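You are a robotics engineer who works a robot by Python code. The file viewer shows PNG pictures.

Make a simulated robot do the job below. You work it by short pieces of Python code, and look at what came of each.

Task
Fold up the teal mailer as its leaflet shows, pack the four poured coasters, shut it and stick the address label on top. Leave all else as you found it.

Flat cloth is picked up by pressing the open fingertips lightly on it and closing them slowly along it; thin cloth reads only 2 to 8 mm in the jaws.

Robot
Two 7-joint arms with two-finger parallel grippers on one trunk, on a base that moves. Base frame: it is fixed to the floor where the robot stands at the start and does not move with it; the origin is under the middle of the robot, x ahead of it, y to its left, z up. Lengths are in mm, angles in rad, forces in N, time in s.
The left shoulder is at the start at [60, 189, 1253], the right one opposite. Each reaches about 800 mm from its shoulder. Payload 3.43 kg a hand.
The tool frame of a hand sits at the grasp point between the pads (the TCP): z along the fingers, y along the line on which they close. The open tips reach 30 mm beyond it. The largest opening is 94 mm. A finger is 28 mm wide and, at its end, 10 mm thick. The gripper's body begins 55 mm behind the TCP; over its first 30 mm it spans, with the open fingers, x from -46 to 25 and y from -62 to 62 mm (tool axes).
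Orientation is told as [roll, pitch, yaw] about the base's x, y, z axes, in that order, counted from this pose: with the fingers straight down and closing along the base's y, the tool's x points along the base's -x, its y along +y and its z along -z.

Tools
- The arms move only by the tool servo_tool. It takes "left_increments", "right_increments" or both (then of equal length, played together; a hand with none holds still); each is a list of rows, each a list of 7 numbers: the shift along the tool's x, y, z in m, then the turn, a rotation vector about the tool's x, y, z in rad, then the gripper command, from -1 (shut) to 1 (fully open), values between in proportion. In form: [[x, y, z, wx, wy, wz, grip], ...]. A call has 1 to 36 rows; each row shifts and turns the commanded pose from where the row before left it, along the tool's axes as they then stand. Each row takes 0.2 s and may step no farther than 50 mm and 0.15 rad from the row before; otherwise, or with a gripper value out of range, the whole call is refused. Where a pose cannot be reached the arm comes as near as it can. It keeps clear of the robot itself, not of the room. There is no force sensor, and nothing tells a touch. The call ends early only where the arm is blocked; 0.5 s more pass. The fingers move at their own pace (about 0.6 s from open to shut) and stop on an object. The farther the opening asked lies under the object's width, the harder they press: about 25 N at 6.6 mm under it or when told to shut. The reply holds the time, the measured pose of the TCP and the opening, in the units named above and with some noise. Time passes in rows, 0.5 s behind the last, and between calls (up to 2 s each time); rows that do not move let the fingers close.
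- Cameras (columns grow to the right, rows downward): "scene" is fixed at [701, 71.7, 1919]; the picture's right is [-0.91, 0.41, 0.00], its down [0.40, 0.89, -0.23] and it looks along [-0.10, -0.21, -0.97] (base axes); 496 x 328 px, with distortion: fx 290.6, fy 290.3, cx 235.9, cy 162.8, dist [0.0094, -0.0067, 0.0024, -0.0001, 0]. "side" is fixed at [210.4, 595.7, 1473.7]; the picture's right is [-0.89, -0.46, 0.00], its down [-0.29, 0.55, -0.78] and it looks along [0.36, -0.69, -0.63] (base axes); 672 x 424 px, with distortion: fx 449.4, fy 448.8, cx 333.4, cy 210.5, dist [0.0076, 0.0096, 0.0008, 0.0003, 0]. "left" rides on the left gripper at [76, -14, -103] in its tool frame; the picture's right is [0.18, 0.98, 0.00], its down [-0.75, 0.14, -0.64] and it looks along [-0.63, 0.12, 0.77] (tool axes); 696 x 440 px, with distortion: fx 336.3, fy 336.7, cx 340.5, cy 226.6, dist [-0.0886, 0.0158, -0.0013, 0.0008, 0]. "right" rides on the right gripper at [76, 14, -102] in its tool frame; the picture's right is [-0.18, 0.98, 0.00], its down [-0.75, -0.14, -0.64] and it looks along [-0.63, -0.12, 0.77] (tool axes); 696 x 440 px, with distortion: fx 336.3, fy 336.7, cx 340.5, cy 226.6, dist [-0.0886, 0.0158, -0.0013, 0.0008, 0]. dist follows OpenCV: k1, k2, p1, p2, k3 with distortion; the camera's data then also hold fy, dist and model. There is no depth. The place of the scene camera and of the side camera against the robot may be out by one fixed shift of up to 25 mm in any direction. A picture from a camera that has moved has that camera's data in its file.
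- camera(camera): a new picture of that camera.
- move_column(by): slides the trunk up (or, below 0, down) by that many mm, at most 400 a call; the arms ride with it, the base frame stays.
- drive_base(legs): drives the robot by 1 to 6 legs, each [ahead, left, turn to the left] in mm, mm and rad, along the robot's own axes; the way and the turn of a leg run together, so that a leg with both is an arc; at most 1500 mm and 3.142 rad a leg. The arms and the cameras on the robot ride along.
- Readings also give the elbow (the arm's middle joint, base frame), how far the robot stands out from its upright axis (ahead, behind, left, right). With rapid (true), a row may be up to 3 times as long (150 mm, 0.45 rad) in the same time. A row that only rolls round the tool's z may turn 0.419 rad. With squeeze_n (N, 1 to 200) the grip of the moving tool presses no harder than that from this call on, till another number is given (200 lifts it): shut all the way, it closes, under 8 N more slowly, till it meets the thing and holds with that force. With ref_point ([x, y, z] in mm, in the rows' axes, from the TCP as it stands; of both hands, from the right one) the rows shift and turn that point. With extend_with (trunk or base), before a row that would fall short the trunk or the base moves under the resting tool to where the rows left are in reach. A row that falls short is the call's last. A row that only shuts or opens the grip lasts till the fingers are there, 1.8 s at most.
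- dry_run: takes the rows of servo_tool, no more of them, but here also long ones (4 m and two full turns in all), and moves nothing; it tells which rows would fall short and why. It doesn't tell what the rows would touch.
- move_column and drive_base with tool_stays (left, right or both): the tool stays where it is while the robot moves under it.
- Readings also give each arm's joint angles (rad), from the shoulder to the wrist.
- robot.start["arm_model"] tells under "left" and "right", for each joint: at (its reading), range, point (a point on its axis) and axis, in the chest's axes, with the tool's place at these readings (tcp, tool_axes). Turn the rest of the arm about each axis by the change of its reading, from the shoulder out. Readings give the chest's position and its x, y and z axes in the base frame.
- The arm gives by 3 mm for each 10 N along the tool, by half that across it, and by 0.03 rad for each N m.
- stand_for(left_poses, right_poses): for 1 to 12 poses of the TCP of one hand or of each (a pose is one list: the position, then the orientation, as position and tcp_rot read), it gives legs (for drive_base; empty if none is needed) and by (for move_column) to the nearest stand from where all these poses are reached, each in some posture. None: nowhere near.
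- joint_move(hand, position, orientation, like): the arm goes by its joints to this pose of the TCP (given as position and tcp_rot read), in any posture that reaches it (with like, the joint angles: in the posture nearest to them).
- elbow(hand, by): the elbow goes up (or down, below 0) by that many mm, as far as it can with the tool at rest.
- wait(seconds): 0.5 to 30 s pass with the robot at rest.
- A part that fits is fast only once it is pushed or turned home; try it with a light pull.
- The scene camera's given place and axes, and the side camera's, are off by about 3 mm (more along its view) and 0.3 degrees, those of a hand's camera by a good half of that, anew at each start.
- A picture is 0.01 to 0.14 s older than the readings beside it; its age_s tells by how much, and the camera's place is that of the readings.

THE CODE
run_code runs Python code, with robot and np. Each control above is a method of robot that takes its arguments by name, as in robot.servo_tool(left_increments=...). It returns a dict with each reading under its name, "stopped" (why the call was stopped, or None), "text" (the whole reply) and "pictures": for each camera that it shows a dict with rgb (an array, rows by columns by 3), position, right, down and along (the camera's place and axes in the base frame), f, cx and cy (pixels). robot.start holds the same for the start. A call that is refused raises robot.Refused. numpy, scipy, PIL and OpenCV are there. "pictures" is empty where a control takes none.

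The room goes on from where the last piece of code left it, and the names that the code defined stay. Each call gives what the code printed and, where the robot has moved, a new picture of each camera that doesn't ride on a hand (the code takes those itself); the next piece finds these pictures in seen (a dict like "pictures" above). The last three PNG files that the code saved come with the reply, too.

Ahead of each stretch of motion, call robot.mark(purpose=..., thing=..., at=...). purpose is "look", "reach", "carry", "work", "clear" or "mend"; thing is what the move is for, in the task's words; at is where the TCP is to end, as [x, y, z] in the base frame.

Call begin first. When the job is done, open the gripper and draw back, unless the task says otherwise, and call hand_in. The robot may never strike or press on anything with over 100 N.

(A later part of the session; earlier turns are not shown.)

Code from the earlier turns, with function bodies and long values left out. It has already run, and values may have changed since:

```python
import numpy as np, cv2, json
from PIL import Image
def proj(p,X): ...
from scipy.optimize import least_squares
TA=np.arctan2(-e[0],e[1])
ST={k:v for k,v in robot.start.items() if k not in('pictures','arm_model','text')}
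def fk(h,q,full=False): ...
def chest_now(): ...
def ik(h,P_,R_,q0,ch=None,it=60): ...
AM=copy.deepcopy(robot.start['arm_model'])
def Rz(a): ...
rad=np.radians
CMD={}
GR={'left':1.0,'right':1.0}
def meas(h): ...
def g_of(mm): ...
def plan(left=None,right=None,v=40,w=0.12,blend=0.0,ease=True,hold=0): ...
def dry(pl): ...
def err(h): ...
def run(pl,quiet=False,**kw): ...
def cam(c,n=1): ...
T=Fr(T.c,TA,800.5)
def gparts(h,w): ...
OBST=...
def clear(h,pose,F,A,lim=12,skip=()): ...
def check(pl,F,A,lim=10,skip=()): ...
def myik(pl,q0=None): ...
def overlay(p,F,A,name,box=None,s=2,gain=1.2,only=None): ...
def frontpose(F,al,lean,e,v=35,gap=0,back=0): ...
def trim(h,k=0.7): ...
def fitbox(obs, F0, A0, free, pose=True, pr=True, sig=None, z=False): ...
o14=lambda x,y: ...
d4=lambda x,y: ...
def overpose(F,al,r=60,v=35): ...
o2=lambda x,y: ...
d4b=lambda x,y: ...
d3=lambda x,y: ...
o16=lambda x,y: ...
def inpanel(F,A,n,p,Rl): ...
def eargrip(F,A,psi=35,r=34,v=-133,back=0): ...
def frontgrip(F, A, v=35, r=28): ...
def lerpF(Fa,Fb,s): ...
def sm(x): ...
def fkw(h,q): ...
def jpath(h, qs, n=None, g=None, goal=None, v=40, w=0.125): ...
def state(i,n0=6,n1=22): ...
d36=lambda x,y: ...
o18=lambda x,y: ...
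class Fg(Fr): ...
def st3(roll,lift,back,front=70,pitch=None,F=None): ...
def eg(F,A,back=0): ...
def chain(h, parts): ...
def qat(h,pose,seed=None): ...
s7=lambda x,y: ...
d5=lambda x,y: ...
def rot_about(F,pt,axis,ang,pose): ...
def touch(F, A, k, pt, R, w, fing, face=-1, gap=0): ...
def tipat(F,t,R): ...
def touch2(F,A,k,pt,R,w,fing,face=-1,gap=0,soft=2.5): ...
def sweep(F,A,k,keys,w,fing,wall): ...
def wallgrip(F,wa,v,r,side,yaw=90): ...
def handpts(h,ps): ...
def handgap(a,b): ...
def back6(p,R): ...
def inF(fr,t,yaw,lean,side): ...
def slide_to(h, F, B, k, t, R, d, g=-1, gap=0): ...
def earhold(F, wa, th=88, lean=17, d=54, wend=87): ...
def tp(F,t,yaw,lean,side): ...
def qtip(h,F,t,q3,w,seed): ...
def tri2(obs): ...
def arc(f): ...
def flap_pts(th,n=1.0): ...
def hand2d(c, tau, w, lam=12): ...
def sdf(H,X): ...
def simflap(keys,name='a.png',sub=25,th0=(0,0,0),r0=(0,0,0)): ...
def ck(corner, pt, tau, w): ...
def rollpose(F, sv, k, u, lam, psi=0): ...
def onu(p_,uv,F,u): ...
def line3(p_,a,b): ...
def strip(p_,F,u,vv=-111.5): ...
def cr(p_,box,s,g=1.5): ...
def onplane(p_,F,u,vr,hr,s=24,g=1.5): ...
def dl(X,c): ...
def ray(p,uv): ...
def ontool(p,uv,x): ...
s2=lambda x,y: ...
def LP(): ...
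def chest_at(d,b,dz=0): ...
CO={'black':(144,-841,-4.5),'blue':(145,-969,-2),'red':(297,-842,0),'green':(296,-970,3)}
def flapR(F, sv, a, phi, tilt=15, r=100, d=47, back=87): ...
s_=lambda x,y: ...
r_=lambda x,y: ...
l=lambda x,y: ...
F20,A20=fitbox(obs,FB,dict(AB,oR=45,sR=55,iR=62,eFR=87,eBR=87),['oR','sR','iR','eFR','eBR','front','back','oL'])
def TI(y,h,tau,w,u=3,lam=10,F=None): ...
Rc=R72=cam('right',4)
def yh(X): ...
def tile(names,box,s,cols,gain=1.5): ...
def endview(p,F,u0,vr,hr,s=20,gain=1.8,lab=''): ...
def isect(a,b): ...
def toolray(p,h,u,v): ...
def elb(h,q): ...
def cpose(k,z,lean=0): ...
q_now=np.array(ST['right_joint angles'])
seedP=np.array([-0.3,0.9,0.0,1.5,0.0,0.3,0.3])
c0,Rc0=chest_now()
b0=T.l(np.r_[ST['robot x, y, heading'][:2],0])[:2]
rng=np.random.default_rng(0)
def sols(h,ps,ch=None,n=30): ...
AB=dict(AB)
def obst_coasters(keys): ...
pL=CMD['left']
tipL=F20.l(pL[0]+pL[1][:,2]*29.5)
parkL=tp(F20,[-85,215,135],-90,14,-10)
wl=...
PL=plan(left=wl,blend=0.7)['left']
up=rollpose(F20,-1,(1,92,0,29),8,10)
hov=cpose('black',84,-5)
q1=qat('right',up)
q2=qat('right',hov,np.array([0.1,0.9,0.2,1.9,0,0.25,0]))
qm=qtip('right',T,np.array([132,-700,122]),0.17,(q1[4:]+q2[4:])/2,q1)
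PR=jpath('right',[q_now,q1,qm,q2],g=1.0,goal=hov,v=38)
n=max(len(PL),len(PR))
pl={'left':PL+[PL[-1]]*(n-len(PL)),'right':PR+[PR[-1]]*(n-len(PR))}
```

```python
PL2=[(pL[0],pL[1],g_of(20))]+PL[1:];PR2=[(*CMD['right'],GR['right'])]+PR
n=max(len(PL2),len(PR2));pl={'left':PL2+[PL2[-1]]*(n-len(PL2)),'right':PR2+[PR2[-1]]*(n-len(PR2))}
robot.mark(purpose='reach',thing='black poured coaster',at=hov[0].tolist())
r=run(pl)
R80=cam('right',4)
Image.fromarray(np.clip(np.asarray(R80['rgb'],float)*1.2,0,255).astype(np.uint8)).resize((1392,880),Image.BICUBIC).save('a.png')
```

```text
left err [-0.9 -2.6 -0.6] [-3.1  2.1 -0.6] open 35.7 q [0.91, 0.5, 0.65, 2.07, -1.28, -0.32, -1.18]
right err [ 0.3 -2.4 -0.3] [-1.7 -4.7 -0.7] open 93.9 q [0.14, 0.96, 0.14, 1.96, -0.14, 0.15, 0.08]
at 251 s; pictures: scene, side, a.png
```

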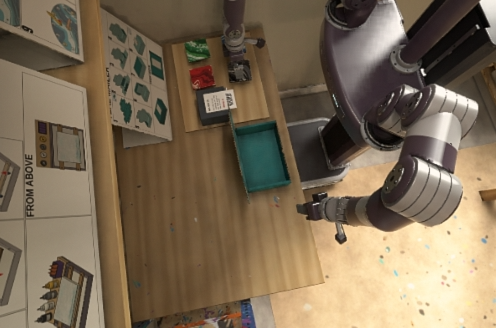

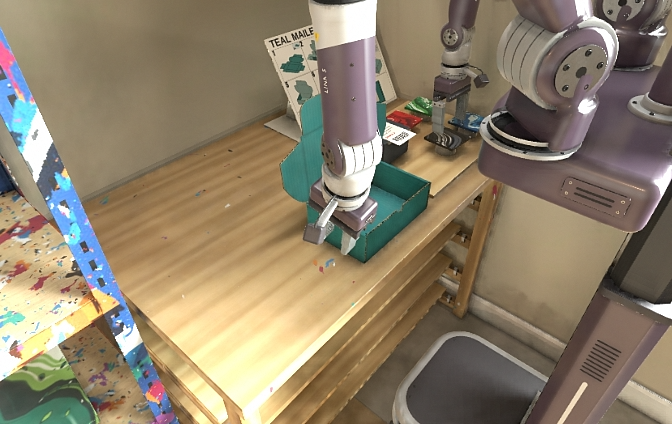

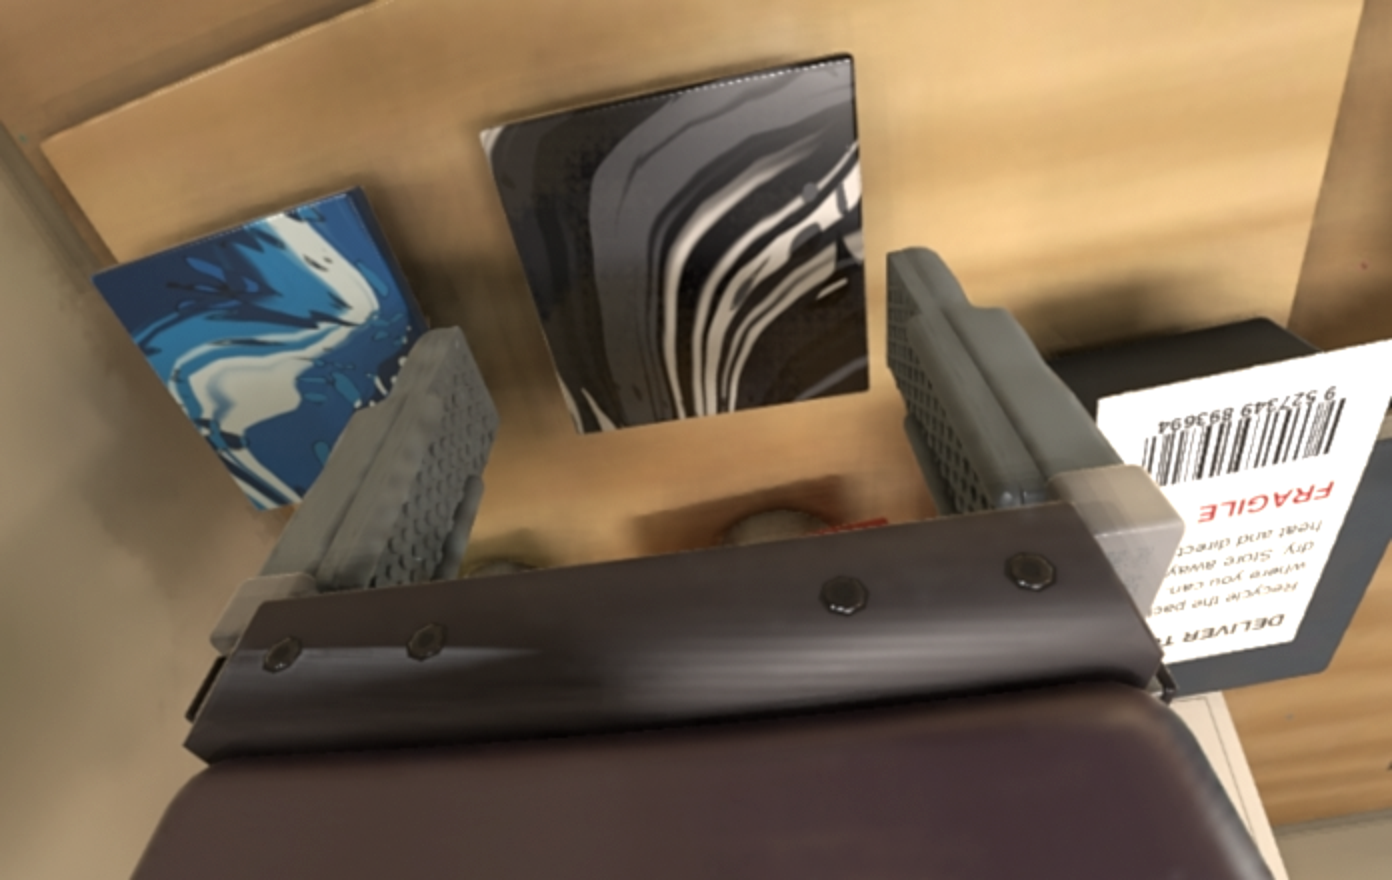

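```python
def zoomtile(items,r=14,s=12,gain=1.5,cols=4):
    ims=[]
    for p,(u,v) in items:
        u=int(round(u));v=int(round(v));rgb=np.clip(np.asarray(p['rgb'],float)*gain,0,255).astype(np.uint8)
        im=np.array(Image.fromarray(rgb).crop((u-r,v-r,u+r,v+r)).resize((2*r*s,2*r*s),Image.BICUBIC))
        for x in range(u-r,u+r):
            if x%5==0: X=int((x-u+r+.5)*s);cv2.line(im,(X,0),(X,8),(255,255,0),1);cv2.putText(im,str(x),(X-12,20),0,0.4,(255,255,0),1)
        for y in range(v-r,v+r):
            if y%5==0: Y=int((y-v+r+.5)*s);cv2.line(im,(0,Y),(8,Y),(255,255,0),1);cv2.putText(im,str(y),(10,Y+4),0,0.4,(255,255,0),1)
        for x in range(u-r,u+r):
            for y in range(v-r,v+r):
                if x%5==0 and y%5==0: cv2.circle(im,(int((x-u+r+.5)*s),int((y-v+r+.5)*s)),1,(0,255,0),-1)
        ims.append(im)
    while len(ims)%cols: ims.append(ims[0]*0)
    return np.vstack([np.hstack(ims[i:i+cols]) for i in range(0,len(ims),cols)])
Image.fromarray(zoomtile([(R80,x) for x in [(241,67),(425,29),(433,195),(289,216),(47,138),(179,96),(226,165),(445,128)]]+[(R72,x) for x in [(152,62),(315,25),(335,153),(95,88)]])).save('a.png')
```

```text
at 251 s; pictures: a.png
```

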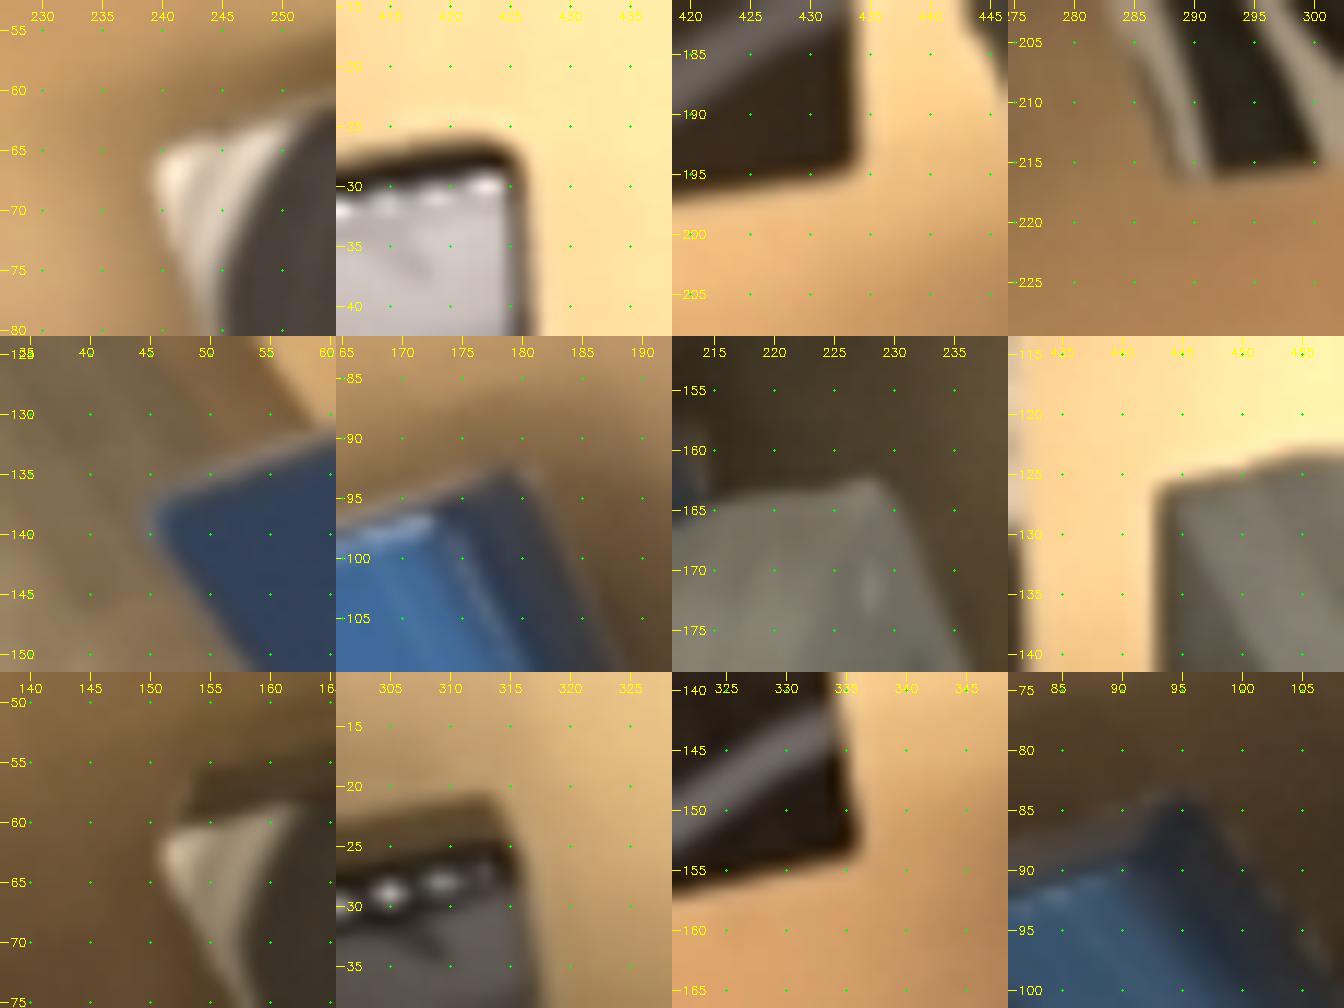

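```python
def cpt(x,sd,sb,dz=0):
    # x: depth,b,yaw,top z,size
    return T.w(np.array([x[0],x[1],x[3]+dz])+Rz(rad(x[2]))@np.array([sd*x[4]/2,sb*x[4]/2,0]))
def cfit(obs,x0,fixed={}):
    free=[i for i in range(5) if i not in fixed]
    def un(y):
        x=np.array(x0,float)
        for i,v_ in fixed.items(): x[i]=v_
        x[free]=y;return x
    f=lambda y:np.concatenate([proj(p,cpt(un(y),*c))[0]-uv for p,c,uv in obs])
    s=least_squares(f,np.array(x0,float)[free]);print(un(s.x).round(1),'res',s.fun.round(1));return un(s.x)
ob80=[(R80,(-1,-1),(238.7,66)),(R80,(-1,1),(426,27.3)),(R80,(1,1),(434,194.8)),(R80,(1,-1),(288,217))]
ob72=[(R72,(-1,-1),(150.5,61.8)),(R72,(-1,1),(315.8,24.5)),(R72,(1,1),(336.3,153.8))]
xb=cfit(ob80+ob72,[144,-841,-4.5,52,90]);cfit(ob80,[144,-841,-4.5,52,90]);xb2=cfit(ob80,[144,-841,-4.5,52,90],{4:90})
# fingertips in the tool frame, at z=29.5
for uv in [(228.7,162.3),(442.8,126)]:
    o,dd=toolray(R80,'right',*uv);print('tip',(o+dd*(29.5-o[2])/dd[2]).round(1))
P_,R_=meas('right');print('tool tip in T',T.l(P_+R_[:,2]*29.5))
# thickness
for p,c,uv in [(R72,(-1,-1),(153.7,55.5)),(R72,(-1,1),(313.5,20.3))]:
    print([ (dz,(proj(p,cpt(xb,*c,-dz))[0]-uv).round(1).tolist()) for dz in (5,6,7,8,9)])
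```

```text
[ 143.7 -837.3   -4.2   48.2   90. ] res [ 0.1 -0.2  0.3 -0.4  0.3  1.   0.3  0.6  0.5 -0.5 -1.1  0.3 -0.6 -0.7]
[  94.2 -823.9   -4.1  187.3   17.8] res [ 0.3 -0.2 -0.3 -0.3 -0.2  0.5  0.3  0.2]
[ 143.8 -837.5   -4.1   47.5   90. ] res [ 0.3 -0.2 -0.3 -0.3 -0.2  0.5  0.3  0.2]
tip [ 12.8 -45.5  29.5]
tip [12.7 48.6 29.5]
tool tip in T [ 145.  -843.3   83.7]
[(5, [-0.9, 1.6]), (6, [-0.6, 0.7]), (7, [-0.2, -0.1]), (8, [0.1, -0.9]), (9, [0.5, -1.7])]
[(5, [0.1, 0.9]), (6, [-0.1, 0.2]), (7, [-0.3, -0.5]), (8, [-0.5, -1.2]), (9, [-0.7, -1.8])]
at 251 s; pictures: none, as the robot has not moved
```

```python
CO['black']=(143.8,-839.15,-4.1);CZ={'black':47.9}
def ctarget(k,z,lean,off):
    p,R=cpose(k,z,lean);return p-off,R
off=err('right')[0];print(off)
ps=ctarget('black',54,-5,off*0.9)
pl=plan(right=[(*ps,1.0,16)]);robot.mark(purpose='reach',thing='black poured coaster',at=cpose('black',40.5,-5)[0].tolist())
r=run(pl)
def tipT(h='right'):
    P_,R_=meas(h);return T.l(P_+R_[:,2]*29.5)
print(tipT())
R81=cam('right',3)
Image.fromarray(np.clip(np.asarray(R81['rgb'],float)*1.2,0,255).astype(np.uint8)).resize((1392,880),Image.BICUBIC).save('a.png')
def toolview(p,h,z,name,s=6,xr=(-60,60),yr=(-70,70)):
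    P_,R_=meas(h);X_,Y_=np.meshgrid(np.arange(xr[0],xr[1],1/s),np.arange(yr[1],yr[0],-1/s),indexing='ij')
    X=P_+np.stack([X_.ravel(),Y_.ravel(),np.full(X_.size,z)],1)@R_.T;uv=proj(p,X)
    im=cv2.remap(np.clip(np.asarray(p['rgb'],float)*1.4,0,255).astype(np.uint8),uv[:,0].reshape(X_.shape).astype('f4'),uv[:,1].reshape(X_.shape).astype('f4'),cv2.INTER_CUBIC)
    for y in (-45.5,48.6): cv2.line(im,(int((yr[1]-y)*s),0),(int((yr[1]-y)*s),im.shape[0]),(255,0,0),1)
    cv2.line(im,(0,int(-xr[0]*s)),(im.shape[1],int(-xr[0]*s)),(255,0,0),1)
    if name: Image.fromarray(im).save(name)
    return im
_=toolview(R81,'right',29.5+tipT()[2]-47.9,'b.png')
```

```text
[ 0.3 -2.4 -0.3]
left err [-1.4 -2.5 -1.1] [-3.1  2.1 -0.6] open 35.7 q [0.91, 0.5, 0.66, 2.07, -1.27, -0.32, -1.18]
right err [ 3.2 -1.9 -1.6] [2.7 1.2 3. ] open 93.9 q [0.12, 1.05, 0.17, 1.89, -0.16, 0.12, 0.11]
[ 146.6 -838.2   52.6]
at 252 s; pictures: scene, side, a.png, b.png
```

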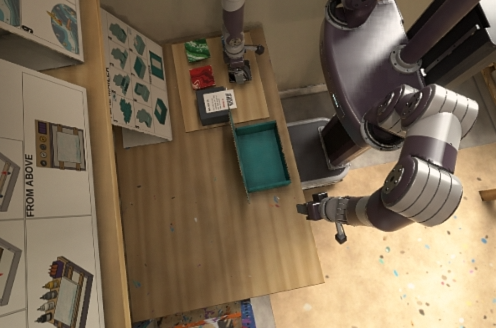

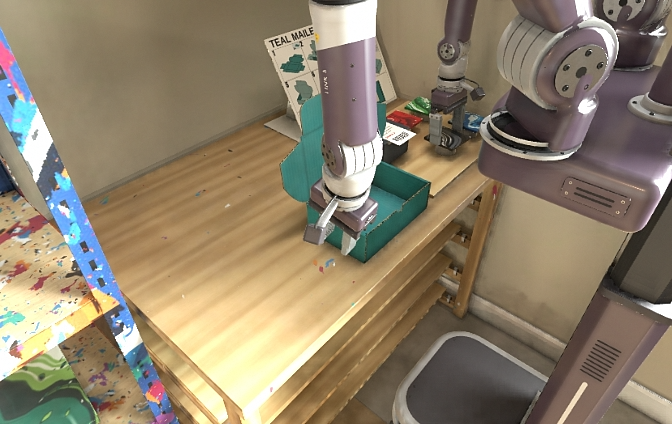

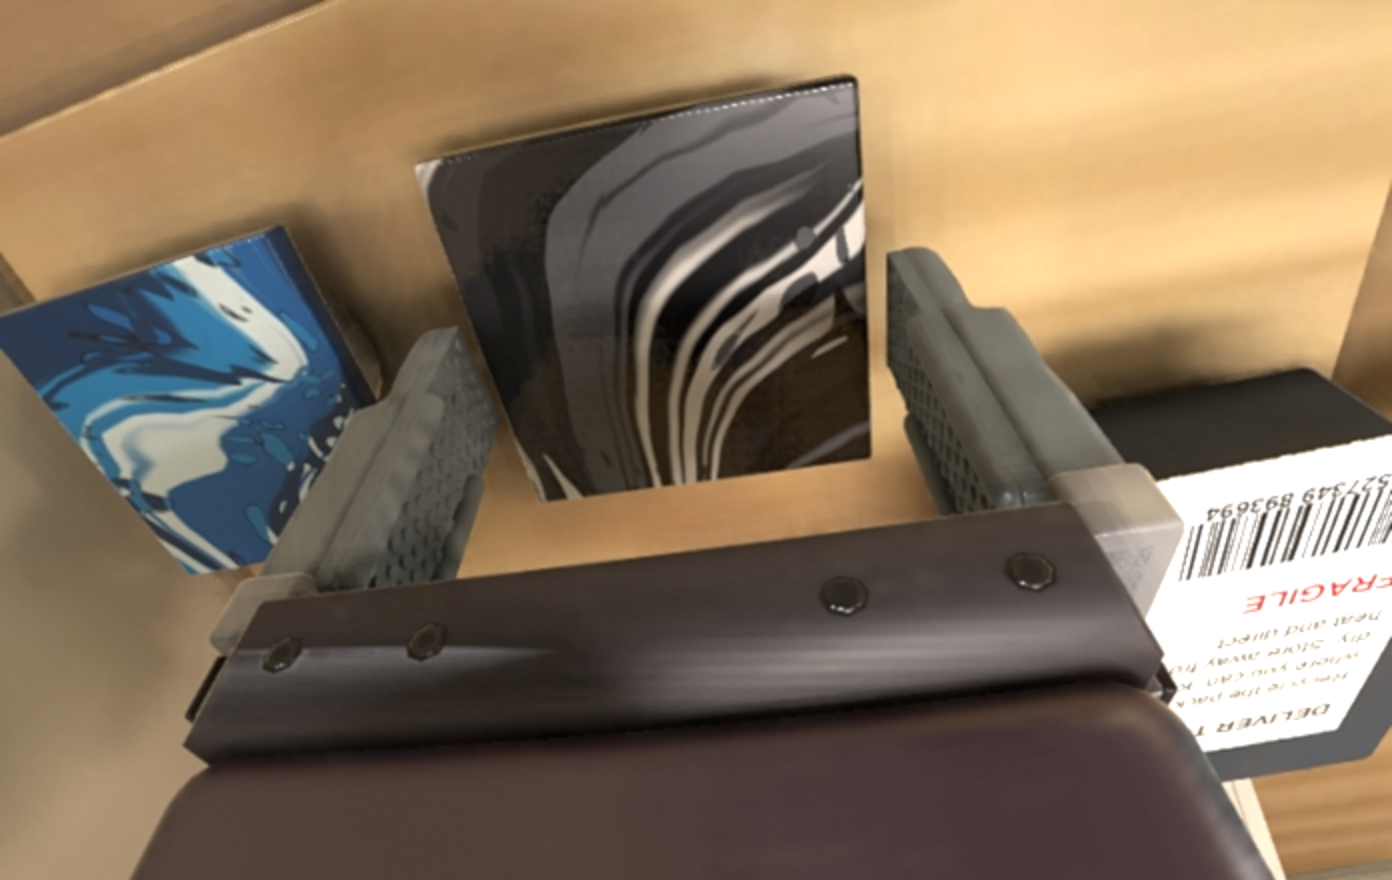

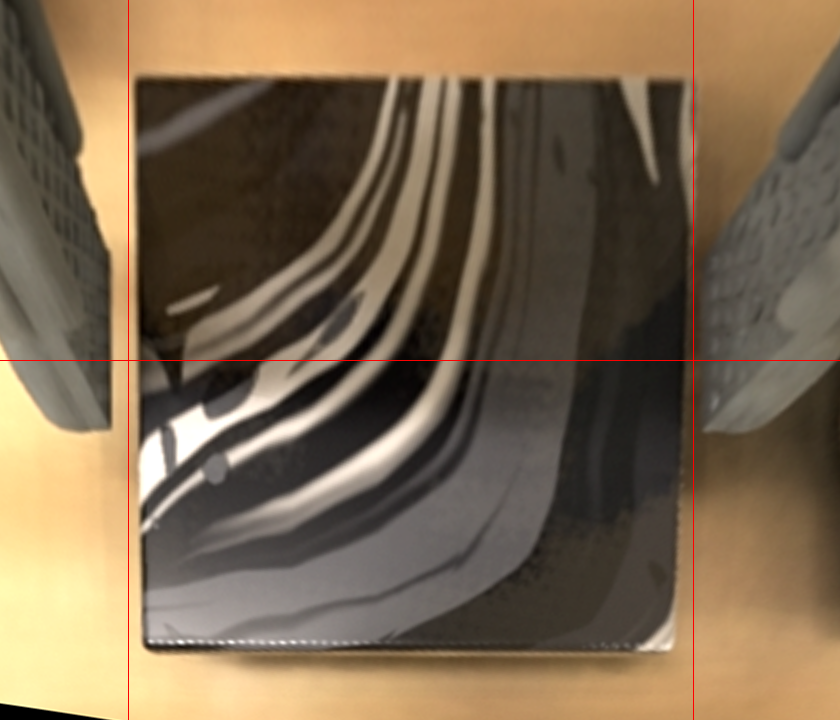

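```python
def grasp_rows(dz):
    p,R=CMD['right'];up_=np.array([0,0,1.])
    return [(p-up_*dz*.6,R,1.0),(p-up_*dz,R,1.0),(p-up_*dz,R,1.0),(p-up_*dz,R,g_of(80))]
pl={'right':grasp_rows(11.3)}
r=run(pl);print(tipT())
R82=cam('right',2)
Image.fromarray(np.clip(np.asarray(R82['rgb'],float)*1.2,0,255).astype(np.uint8)).resize((1392,880),Image.BICUBIC).save('a.png')
g=GR['right'];t0=tipT()
wp=[(*tp(T,[t0[0]-2,t0[1]+2,72],-4,-5,0),g,22),(*tp(T,[134,-790,114],-3,-4.5,0),g,42),(*tp(F20,[6,-45,114],0,-3,0),g,45),(*tp(F20,[7,0,80],0,-3,0),g,40),(*tp(F20,[7,0,16],0,-3,0),g,32),(*tp(F20,[7,0,2.3],0,-3,0),g,12)]
obst_coasters(['blue','red','green'])
plc=plan(right=wp,blend=0.8)
for ps in plc['right']: print(np.round(F20.l(ps[0]+ps[1][:,2]*29.5)).tolist(),end=' ')
check(plc,F20,AB,12);myik(plc);dry(plc);print(min(handgap((*CMD['left'],GR['left']),ps) for ps in plc['right']))
```

```text
left err [-2.4 -3.5 -1.1] [-3.1  2.1 -0.6] open 35.7 q [0.91, 0.5, 0.65, 2.07, -1.28, -0.32, -1.18]
right err [ 1.1  0.5 -0.4] [4.6 0.6 3.9] open 89.1 q [0.13, 1.08, 0.18, 1.87, -0.16, 0.1, 0.09]
[ 144.  -836.3   42.5]
[13.0, -363.0, 52.0] [11.0, -353.0, 74.0] [7.0, -328.0, 99.0] [5.0, -292.0, 111.0] [5.0, -249.0, 113.0] [5.0, -206.0, 113.0] [5.0, -163.0, 113.0] [6.0, -120.0, 113.0] [6.0, -77.0, 114.0] [6.0, -39.0, 105.0] [7.0, -11.0, 84.0] [7.0, -0.0, 56.0] [7.0, -0.0, 27.0] [7.0, -0.0, 8.0] [7.0, -0.0, 2.0] right 13 {'f+/floor': 7.3, 'f+/table': 9.2, 'f-/floor': 7.3, 'f-/table': 9.2}
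right 14 {'f+/floor': 1.6, 'f+/table': 3.5, 'f-/floor': 1.6, 'f-/table': 3.5}
right min [-0.79, 0.85, -0.01, 1.36, -0.18, 0.11, 0.11] max [0.12, 1.41, 0.18, 2.06, 0.08, 0.46, 0.72] end [-0.79, 1.41, -0.01, 1.36, 0.07, 0.42, 0.71] maxstep 0.13 bad []
15 rows; dry: every row is in reach
135.4
at 253 s; pictures: scene, side, a.png
```

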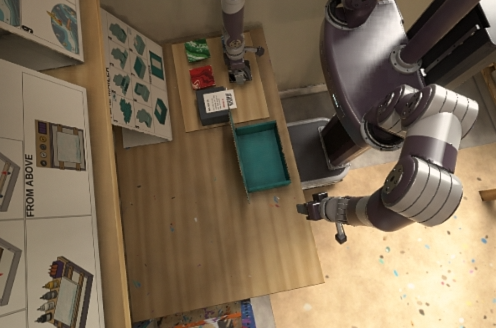

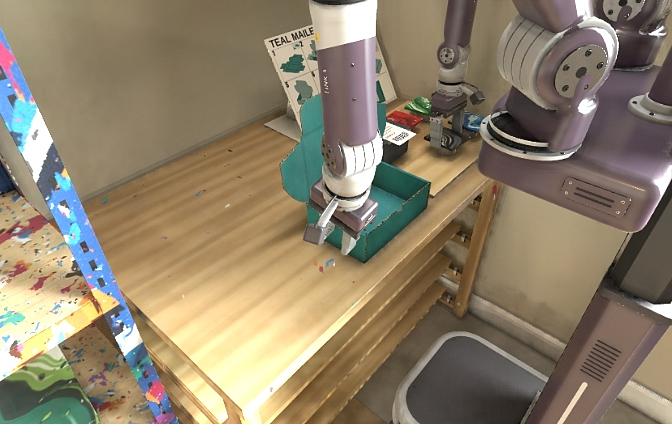

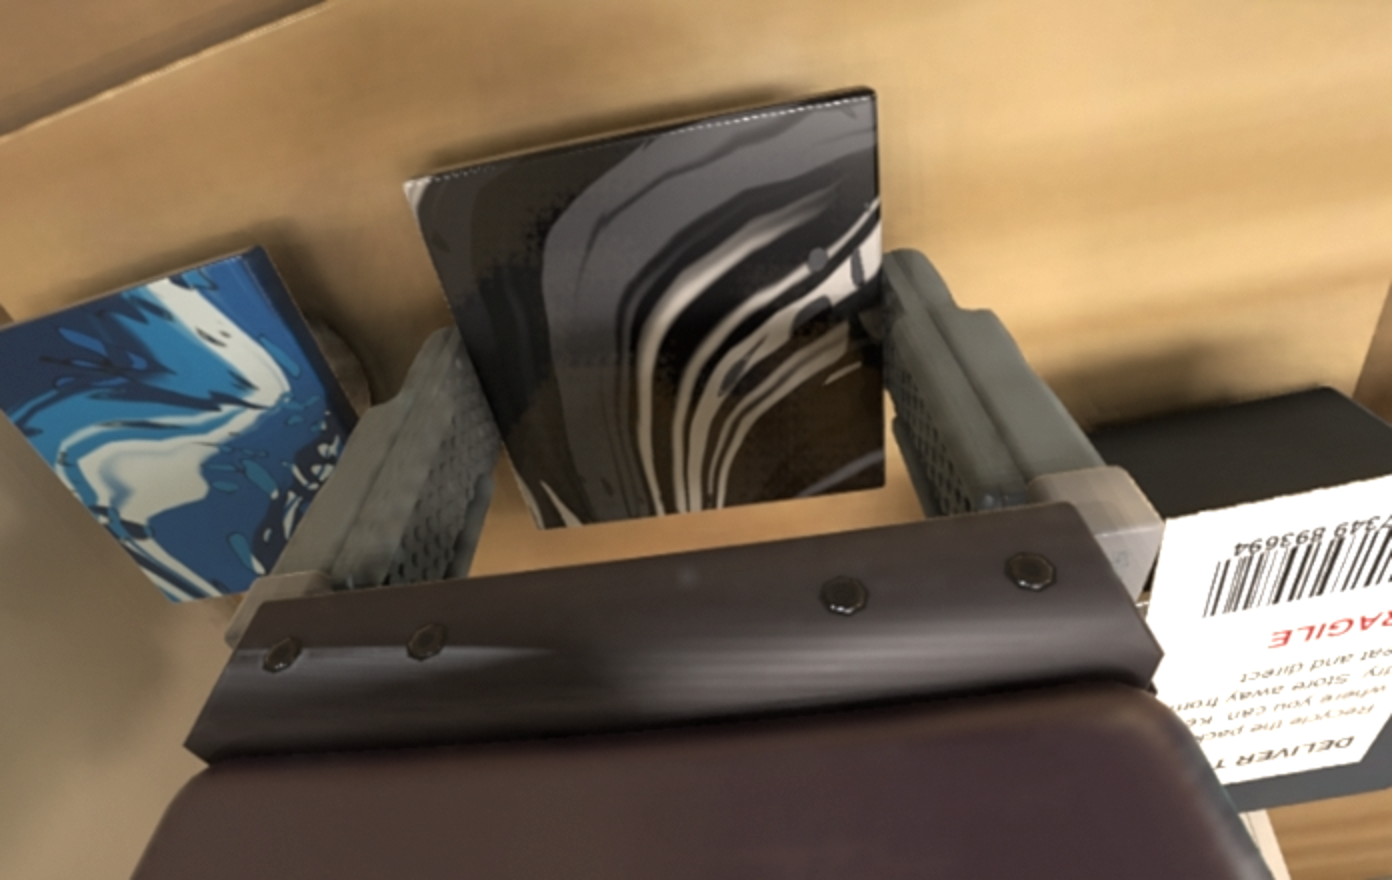

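```python
xg=cfit([(R82,(-1,-1),(201,91.5)),(R82,(-1,1),(438,45.5)),(R82,(1,1),(443,243)),(R82,(1,-1),(269.5,264))],[144,-837,-4,48,90],{4:90})
print('top above tips',xg[3]-tipT()[2])
robot.mark(purpose='carry',thing='black poured coaster',at=plc['right'][-1][0].tolist())
r=run(plc);print(F20.l(T.w(tipT())))
R83=cam('right',3)
Image.fromarray(np.clip(np.asarray(R83['rgb'],float)*1.2,0,255).astype(np.uint8)).resize((1392,880),Image.BICUBIC).save('a.png')
```

```text
[ 144.3 -835.6   -4.2   48.7   90. ] res [ 0.7 -0.   0.1 -0.5 -0.8 -0.3 -0.2  1.2]
top above tips 6.224267163662098
left err [-2.3 -3.4 -0.9] [-3.1  2.1 -0.6] open 35.7 q [0.9, 0.5, 0.66, 2.07, -1.27, -0.32, -1.18]
right err [ 0.7 -1.2  0.6] [-2.7 -2.8 -1.1] open 89.1 q [-0.79, 1.38, 0.04, 1.34, 0.07, 0.42, 0.72]
[ 8.  -1.1  2.9]
at 257 s; pictures: scene, side, a.png
```

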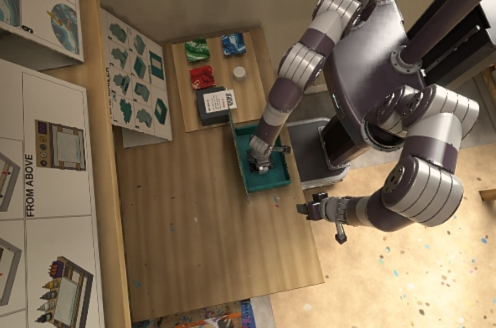

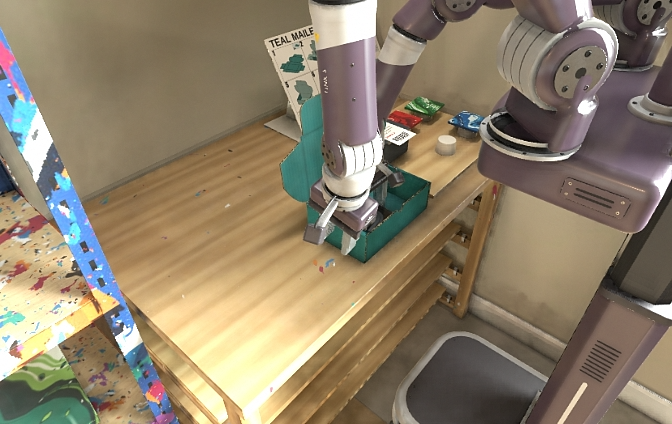

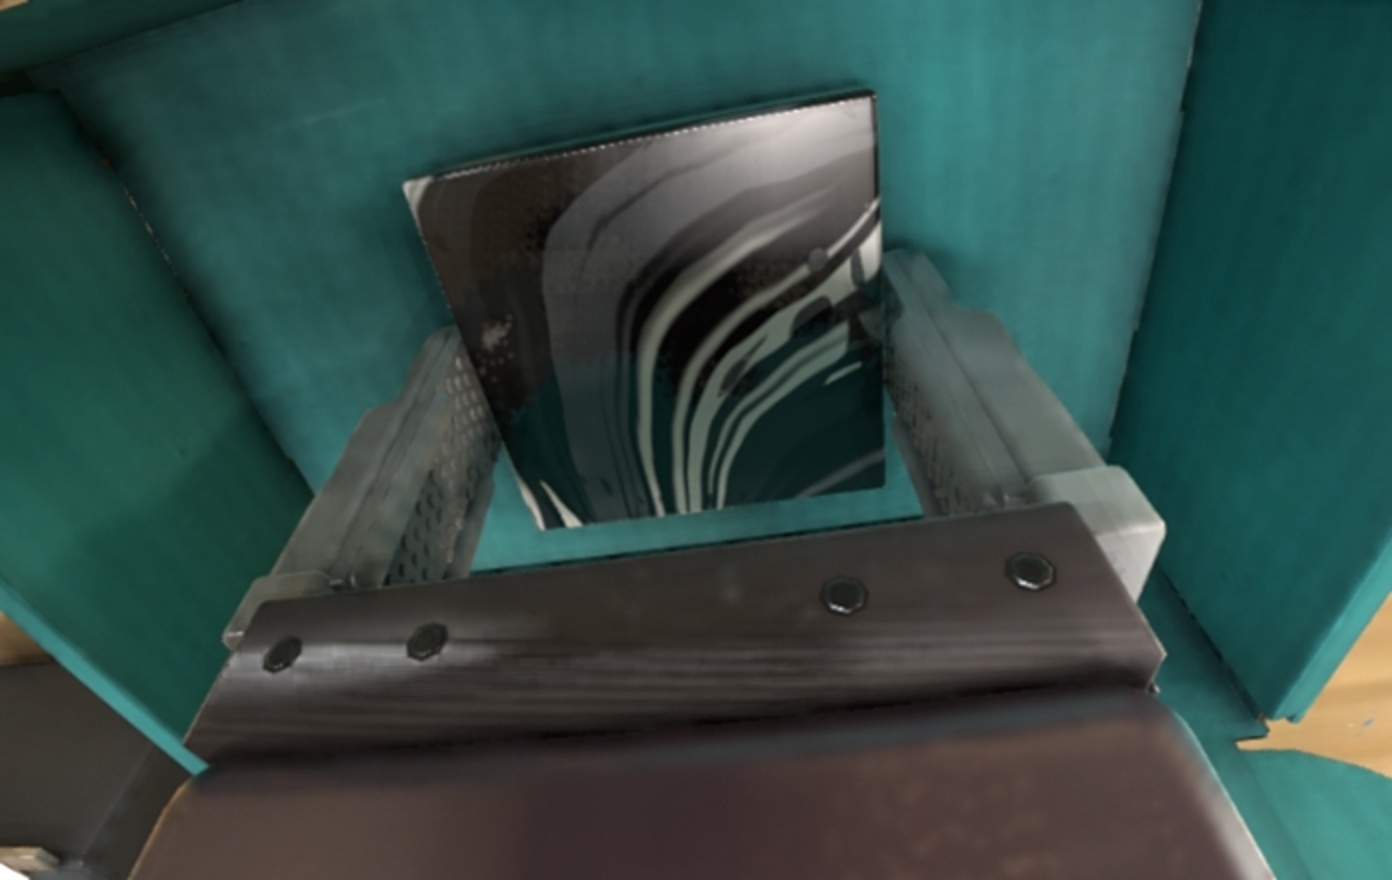

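```python
Image.fromarray(zoomtile([(R80,(127,254)),(R81,(138,116)),(R81,(95,286)),(R72,(174,195)),(R72,(72,222)),(R72,(350,202)),(R72,(366,256)),(R72,(128,262)),(R72,(260,228)),(R72,(288,276)),(R72,(255,280))],gain=1.6)).save('a.png')
```

```text
at 257 s; pictures: a.png
```

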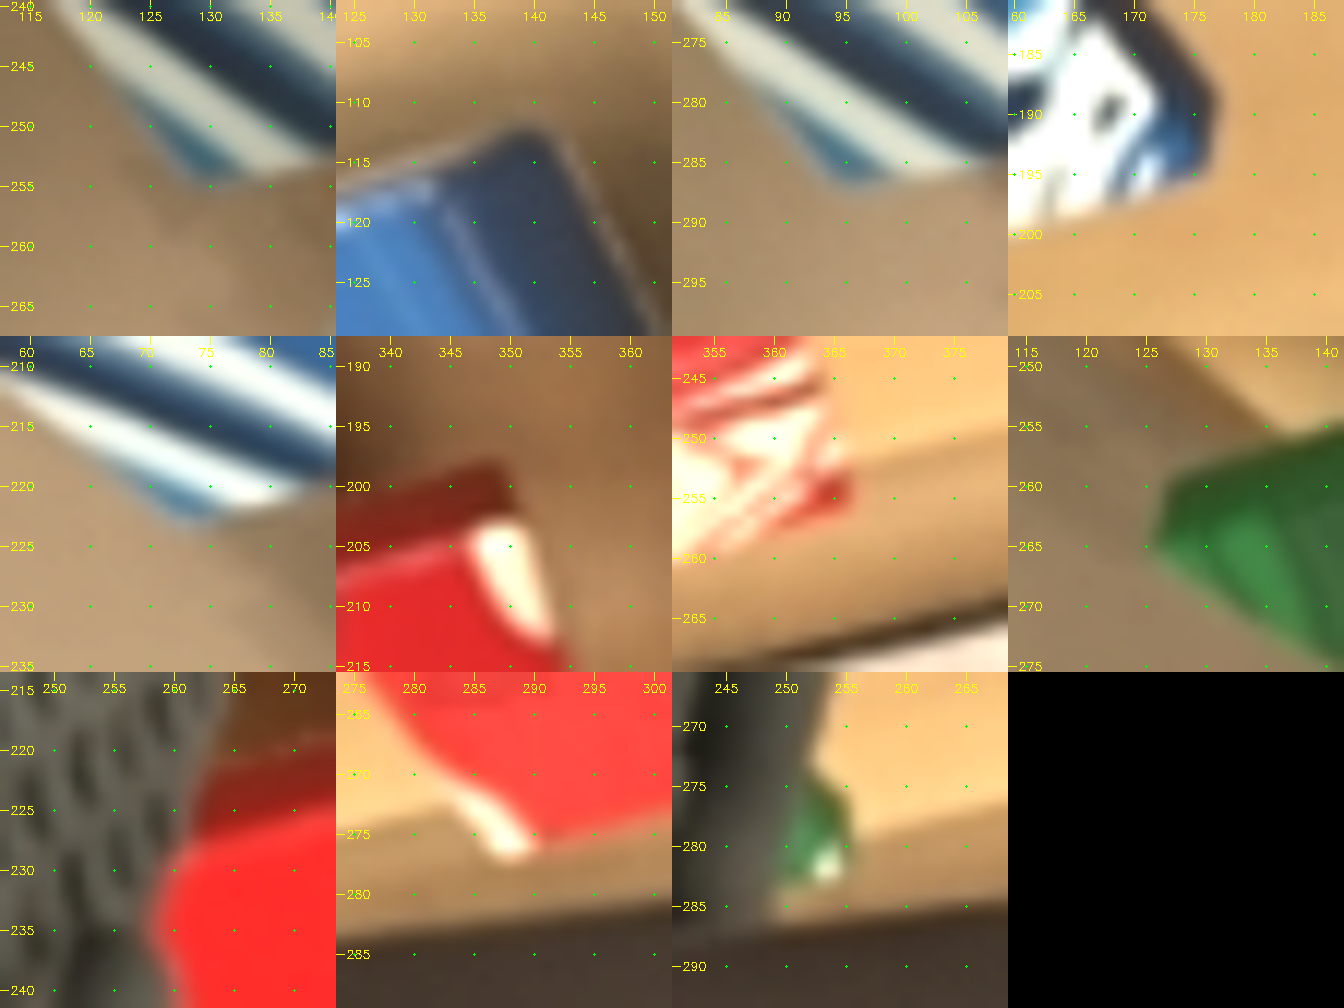

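```python
xbl=cfit([(R80,(-1,-1),(44,137.5)),(R80,(-1,1),(174,96)),(R80,(-1,1,-6.7),(180,92)),(R80,(1,-1),(128.5,255.3)),(R81,(-1,1),(133,116)),(R81,(-1,1,-6.7),(141,111.3)),(R81,(1,-1),(94,287.5)),(R72,(1,1),(176.3,195.3)),(R72,(1,1,-6.7),(177.3,189)),(R72,(1,-1),(72.5,223.5)),(R72,(-1,1,-6.7),(95.5,83))],[145,-969,-2,48,90],{4:90})
xr=cfit([(R72,(-1,1),(351.5,202.8)),(R72,(-1,1,-6.7),(350,197.3)),(R72,(1,1),(366.8,256.3)),(R72,(1,-1),(286.8,277.6))],[297,-842,0,48,90],{4:90,3:48.3})
xgr=cfit([(R72,(-1,-1),(125,265.5)),(R72,(-1,-1,-6.7),(126.8,259.2)),(R72,(1,1),(255.3,282.5)),(R72,(1,1,-6.7),(255.3,276.5))],[296,-970,3,48,90],{4:90,3:48.3})
```

```text
[ 143.3 -963.2   -1.3   48.9   90. ] res [-2.1  1.1  0.1 -0.1 -0.5  0.6 -1.   0.7  0.2 -0.  -0.3  0.2  0.1 -1.4  0.5 -0.8  0.7 -0.8  0.9 -1.2  1.3  0.1]
[ 296.9 -837.5    1.3   48.3   90. ] res [-0.1  0.7 -0.   0.6 -0.4 -0.8  0.4 -1.5]
[ 296.9 -965.7    4.3   48.3   90. ] res [ 0.6 -0.1  0.2  0.2 -0.5 -0.7 -0.6  0. ]
at 257 s; pictures: none, as the robot has not moved
```

```python
CO.update(blue=(143.3,-964.6,-1.3),red=(296.9,-838.9,1.3),green=(296.9,-967.1,4.3))
p,R=CMD['right'];g=GR['right'];dn=p-np.array([0,0,2.8])
robot.mark(purpose='carry',thing='black poured coaster',at=dn.tolist())
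r=run({'right':[(dn,R,g),(dn,R,g),(dn,R,1.0)]});print(F20.l(T.w(tipT())))
hovb=ctarget('blue',58,-2,T.R@np.array([1,-1.8,-1]))
wp=[(*tp(F20,[7,0,16],0,-3,0),1.0,20),(*tp(F20,[7,0,72],0,-3,0),1.0,42),(*tp(F20,[6,-50,106],0,-3,0),1.0,45),(*tp(T,[140,-900,104],-1,-2.5,0),1.0,46),(*ctarget('blue',80,-2,T.R@np.array([1,-1.8,-1])),1.0,40),(*hovb,1.0,20)]
pl=plan(right=wp,blend=0.8)
obst_coasters(['blue','red','green'])
for ps in pl['right']: print(np.round(F20.l(ps[0]+ps[1][:,2]*29.5)).tolist(),end=' ')
check(pl,F20,AB,8);myik(pl);rr=dry(pl)
if 'every row is in reach' in rr['text']:
    robot.mark(purpose='reach',thing='blue poured coaster',at=cpose('blue',42,-2)[0].tolist())
    r=run(pl);print(tipT())
    R84=cam('right',3)
    Image.fromarray(np.clip(np.asarray(R84['rgb'],float)*1.2,0,255).astype(np.uint8)).resize((1392,880),Image.BICUBIC).save('a.png')
    _=toolview(R84,'right',29.5+tipT()[2]-48.8,'b.png')
```

```text
left err [-2.5 -3.4 -0.9] [-3.1  2.1 -0.6] open 35.7 q [0.9, 0.5, 0.66, 2.07, -1.27, -0.32, -1.18]
right err [ 2.3 -1.3  2.8] [-0.8 -3.3 -1.2] open 93.8 q [-0.79, 1.39, 0.04, 1.33, 0.07, 0.42, 0.72]
[ 9.6 -0.7  2.3]
[7.0, -0.0, 10.0] [7.0, -0.0, 42.0] [7.0, -14.0, 76.0] [6.0, -47.0, 99.0] [6.0, -89.0, 106.0] [7.0, -133.0, 105.0] [7.0, -177.0, 105.0] [8.0, -222.0, 104.0] [8.0, -266.0, 104.0] [9.0, -310.0, 103.0] [9.0, -355.0, 103.0] [9.0, -399.0, 102.0] [10.0, -440.0, 96.0] [11.0, -474.0, 83.0] [11.0, -490.0, 67.0] [11.0, -490.0, 57.0] right 15 {'f+/blue': 5.7, 'f-/blue': 5.5}
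right min [-0.79, 0.84, 0.05, 1.35, -0.16, 0.09, -0.31] max [0.48, 1.36, 0.24, 2.02, 0.07, 0.44, 0.72] end [0.48, 1.05, 0.16, 1.82, -0.16, 0.14, -0.3] maxstep 0.14 bad []
16 rows; dry: every row is in reach
left err [-2.5 -3.3 -1.2] [-3.1  2.1 -0.6] open 35.7 q [0.91, 0.5, 0.65, 2.07, -1.28, -0.32, -1.18]
right err [ 3.2 -0.6  0.7] [ 0.5 -1.1  4.1] open 93.9 q [0.47, 0.99, 0.27, 1.74, -0.14, 0.17, -0.32]
[ 145.5 -962.6   59.7]
at 262 s; pictures: scene, side, a.png, b.png
```

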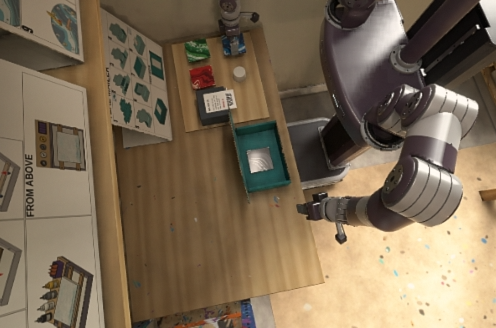

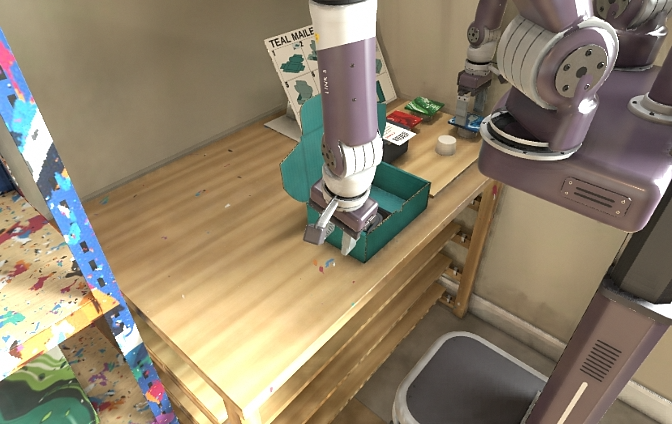

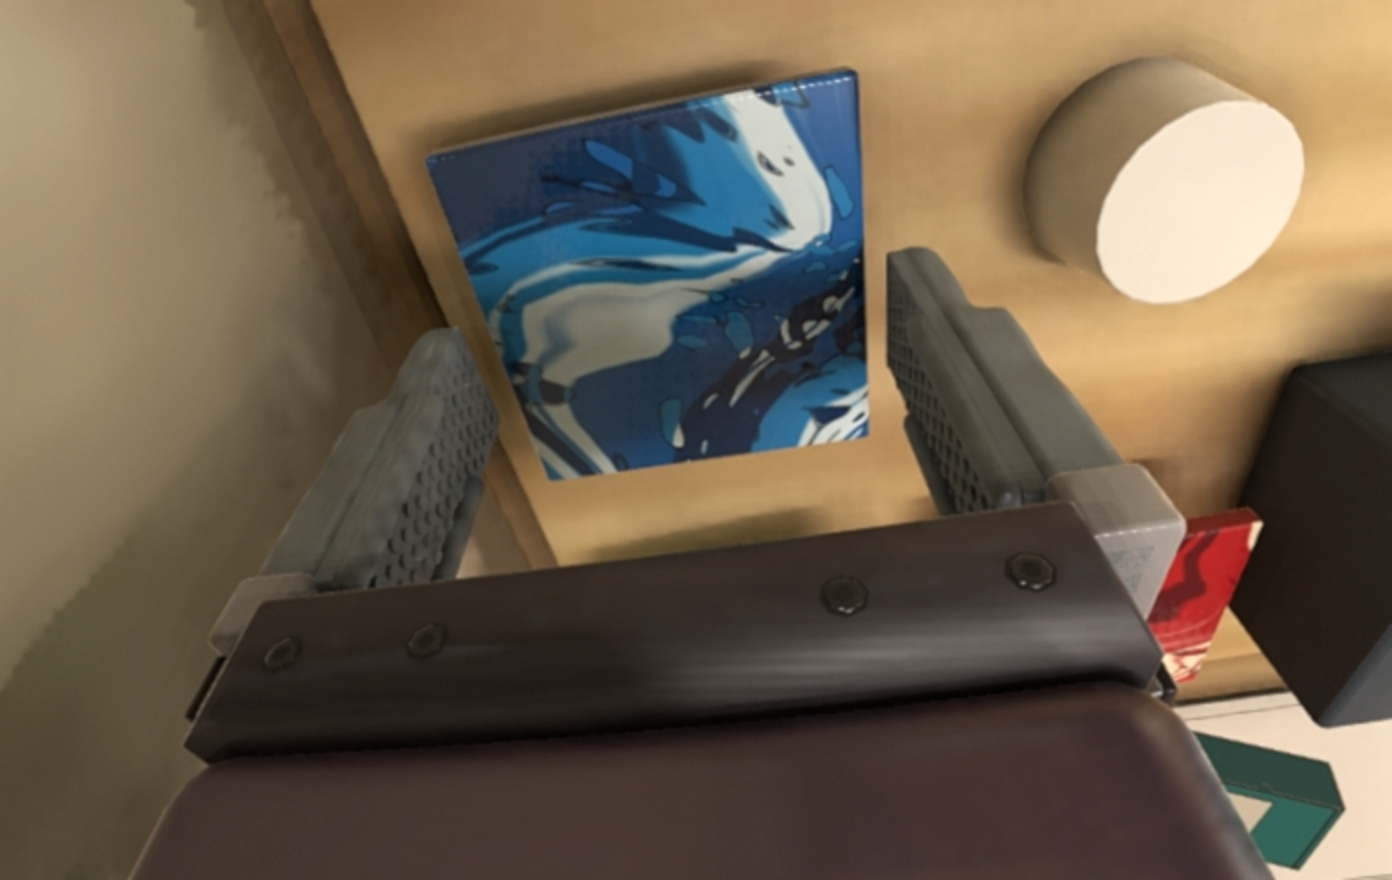

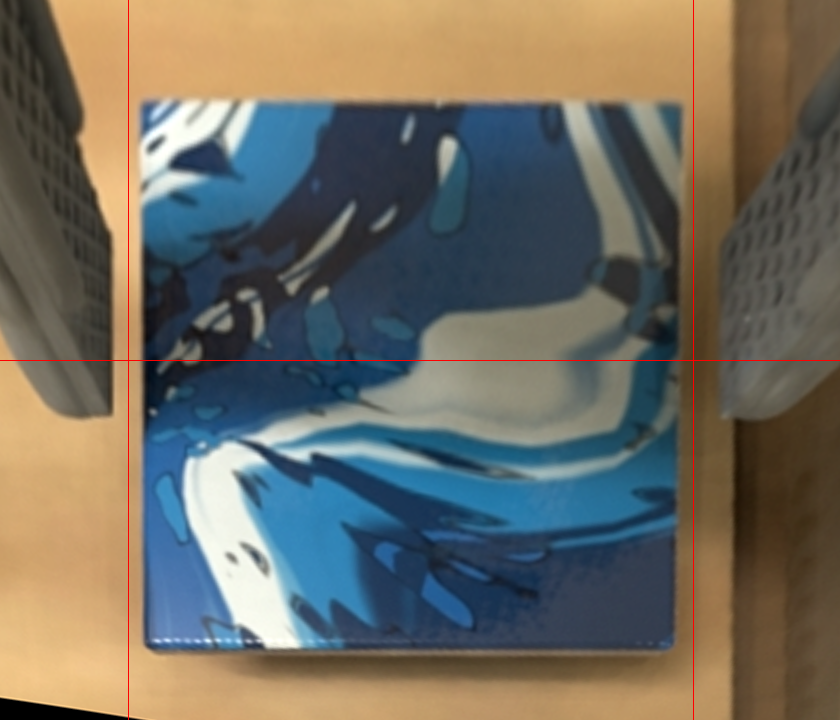

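```python
def grasp_rows(dz,dy=0,dx=0):
    p,R=CMD['right'];up_=np.array([0,0,1.]);p=p+R[:,1]*dy+R[:,0]*dx
    return [(p-up_*dz*.35,R,1.0),(p-up_*dz*.8,R,1.0),(p-up_*dz,R,1.0),(p-up_*dz,R,g_of(80))]
r=run({'right':grasp_rows(18.3)});print(tipT())
R85=cam('right',2)
Image.fromarray(np.clip(np.asarray(R85['rgb'],float)*1.2,0,255).astype(np.uint8)).resize((1392,880),Image.BICUBIC).save('a.png')
g=GR['right'];t0=tipT()
wp=[(*tp(T,[t0[0]-2,t0[1]+2,72],-1.3,-2,0),g,22),(*tp(T,[136,-915,110],-1,-2,0),g,42),(*tp(F20,[6,-45,114],0,-2,0),g,45),(*tp(F20,[8,0,82],0,-2,0),g,40),(*tp(F20,[8,0,21],0,-2,0),g,32),(*tp(F20,[8,0,6.8],0,-2,0),g,12)]
obst_coasters(['red','green'])
plc=plan(right=wp,blend=0.8)
check(plc,F20,AB,10);myik(plc);rr=dry(plc)
```

```text
left err [-2.5 -3.6 -1.1] [-3.1  2.1 -0.6] open 35.7 q [0.91, 0.5, 0.65, 2.07, -1.28, -0.32, -1.18]
right err [ 1.5 -1.7  0.7] [ 2.5 -1.6  5. ] open 89.0 q [0.48, 1.04, 0.28, 1.7, -0.14, 0.15, -0.32]
[ 144.1 -964.    41.4]
right 17 {'f+/floor': 6.3, 'f+/table': 8.2, 'f-/floor': 6.3, 'f-/table': 8.2}
right min [-0.8, 0.73, 0.16, 1.28, -0.16, 0.1, -0.3] max [0.47, 1.31, 0.36, 1.98, 0.04, 0.46, 0.75] end [-0.8, 1.31, 0.16, 1.28, 0.04, 0.42, 0.75] maxstep 0.13 bad []
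18 rows; dry: every row is in reach
at 264 s; pictures: scene, side, a.png
```

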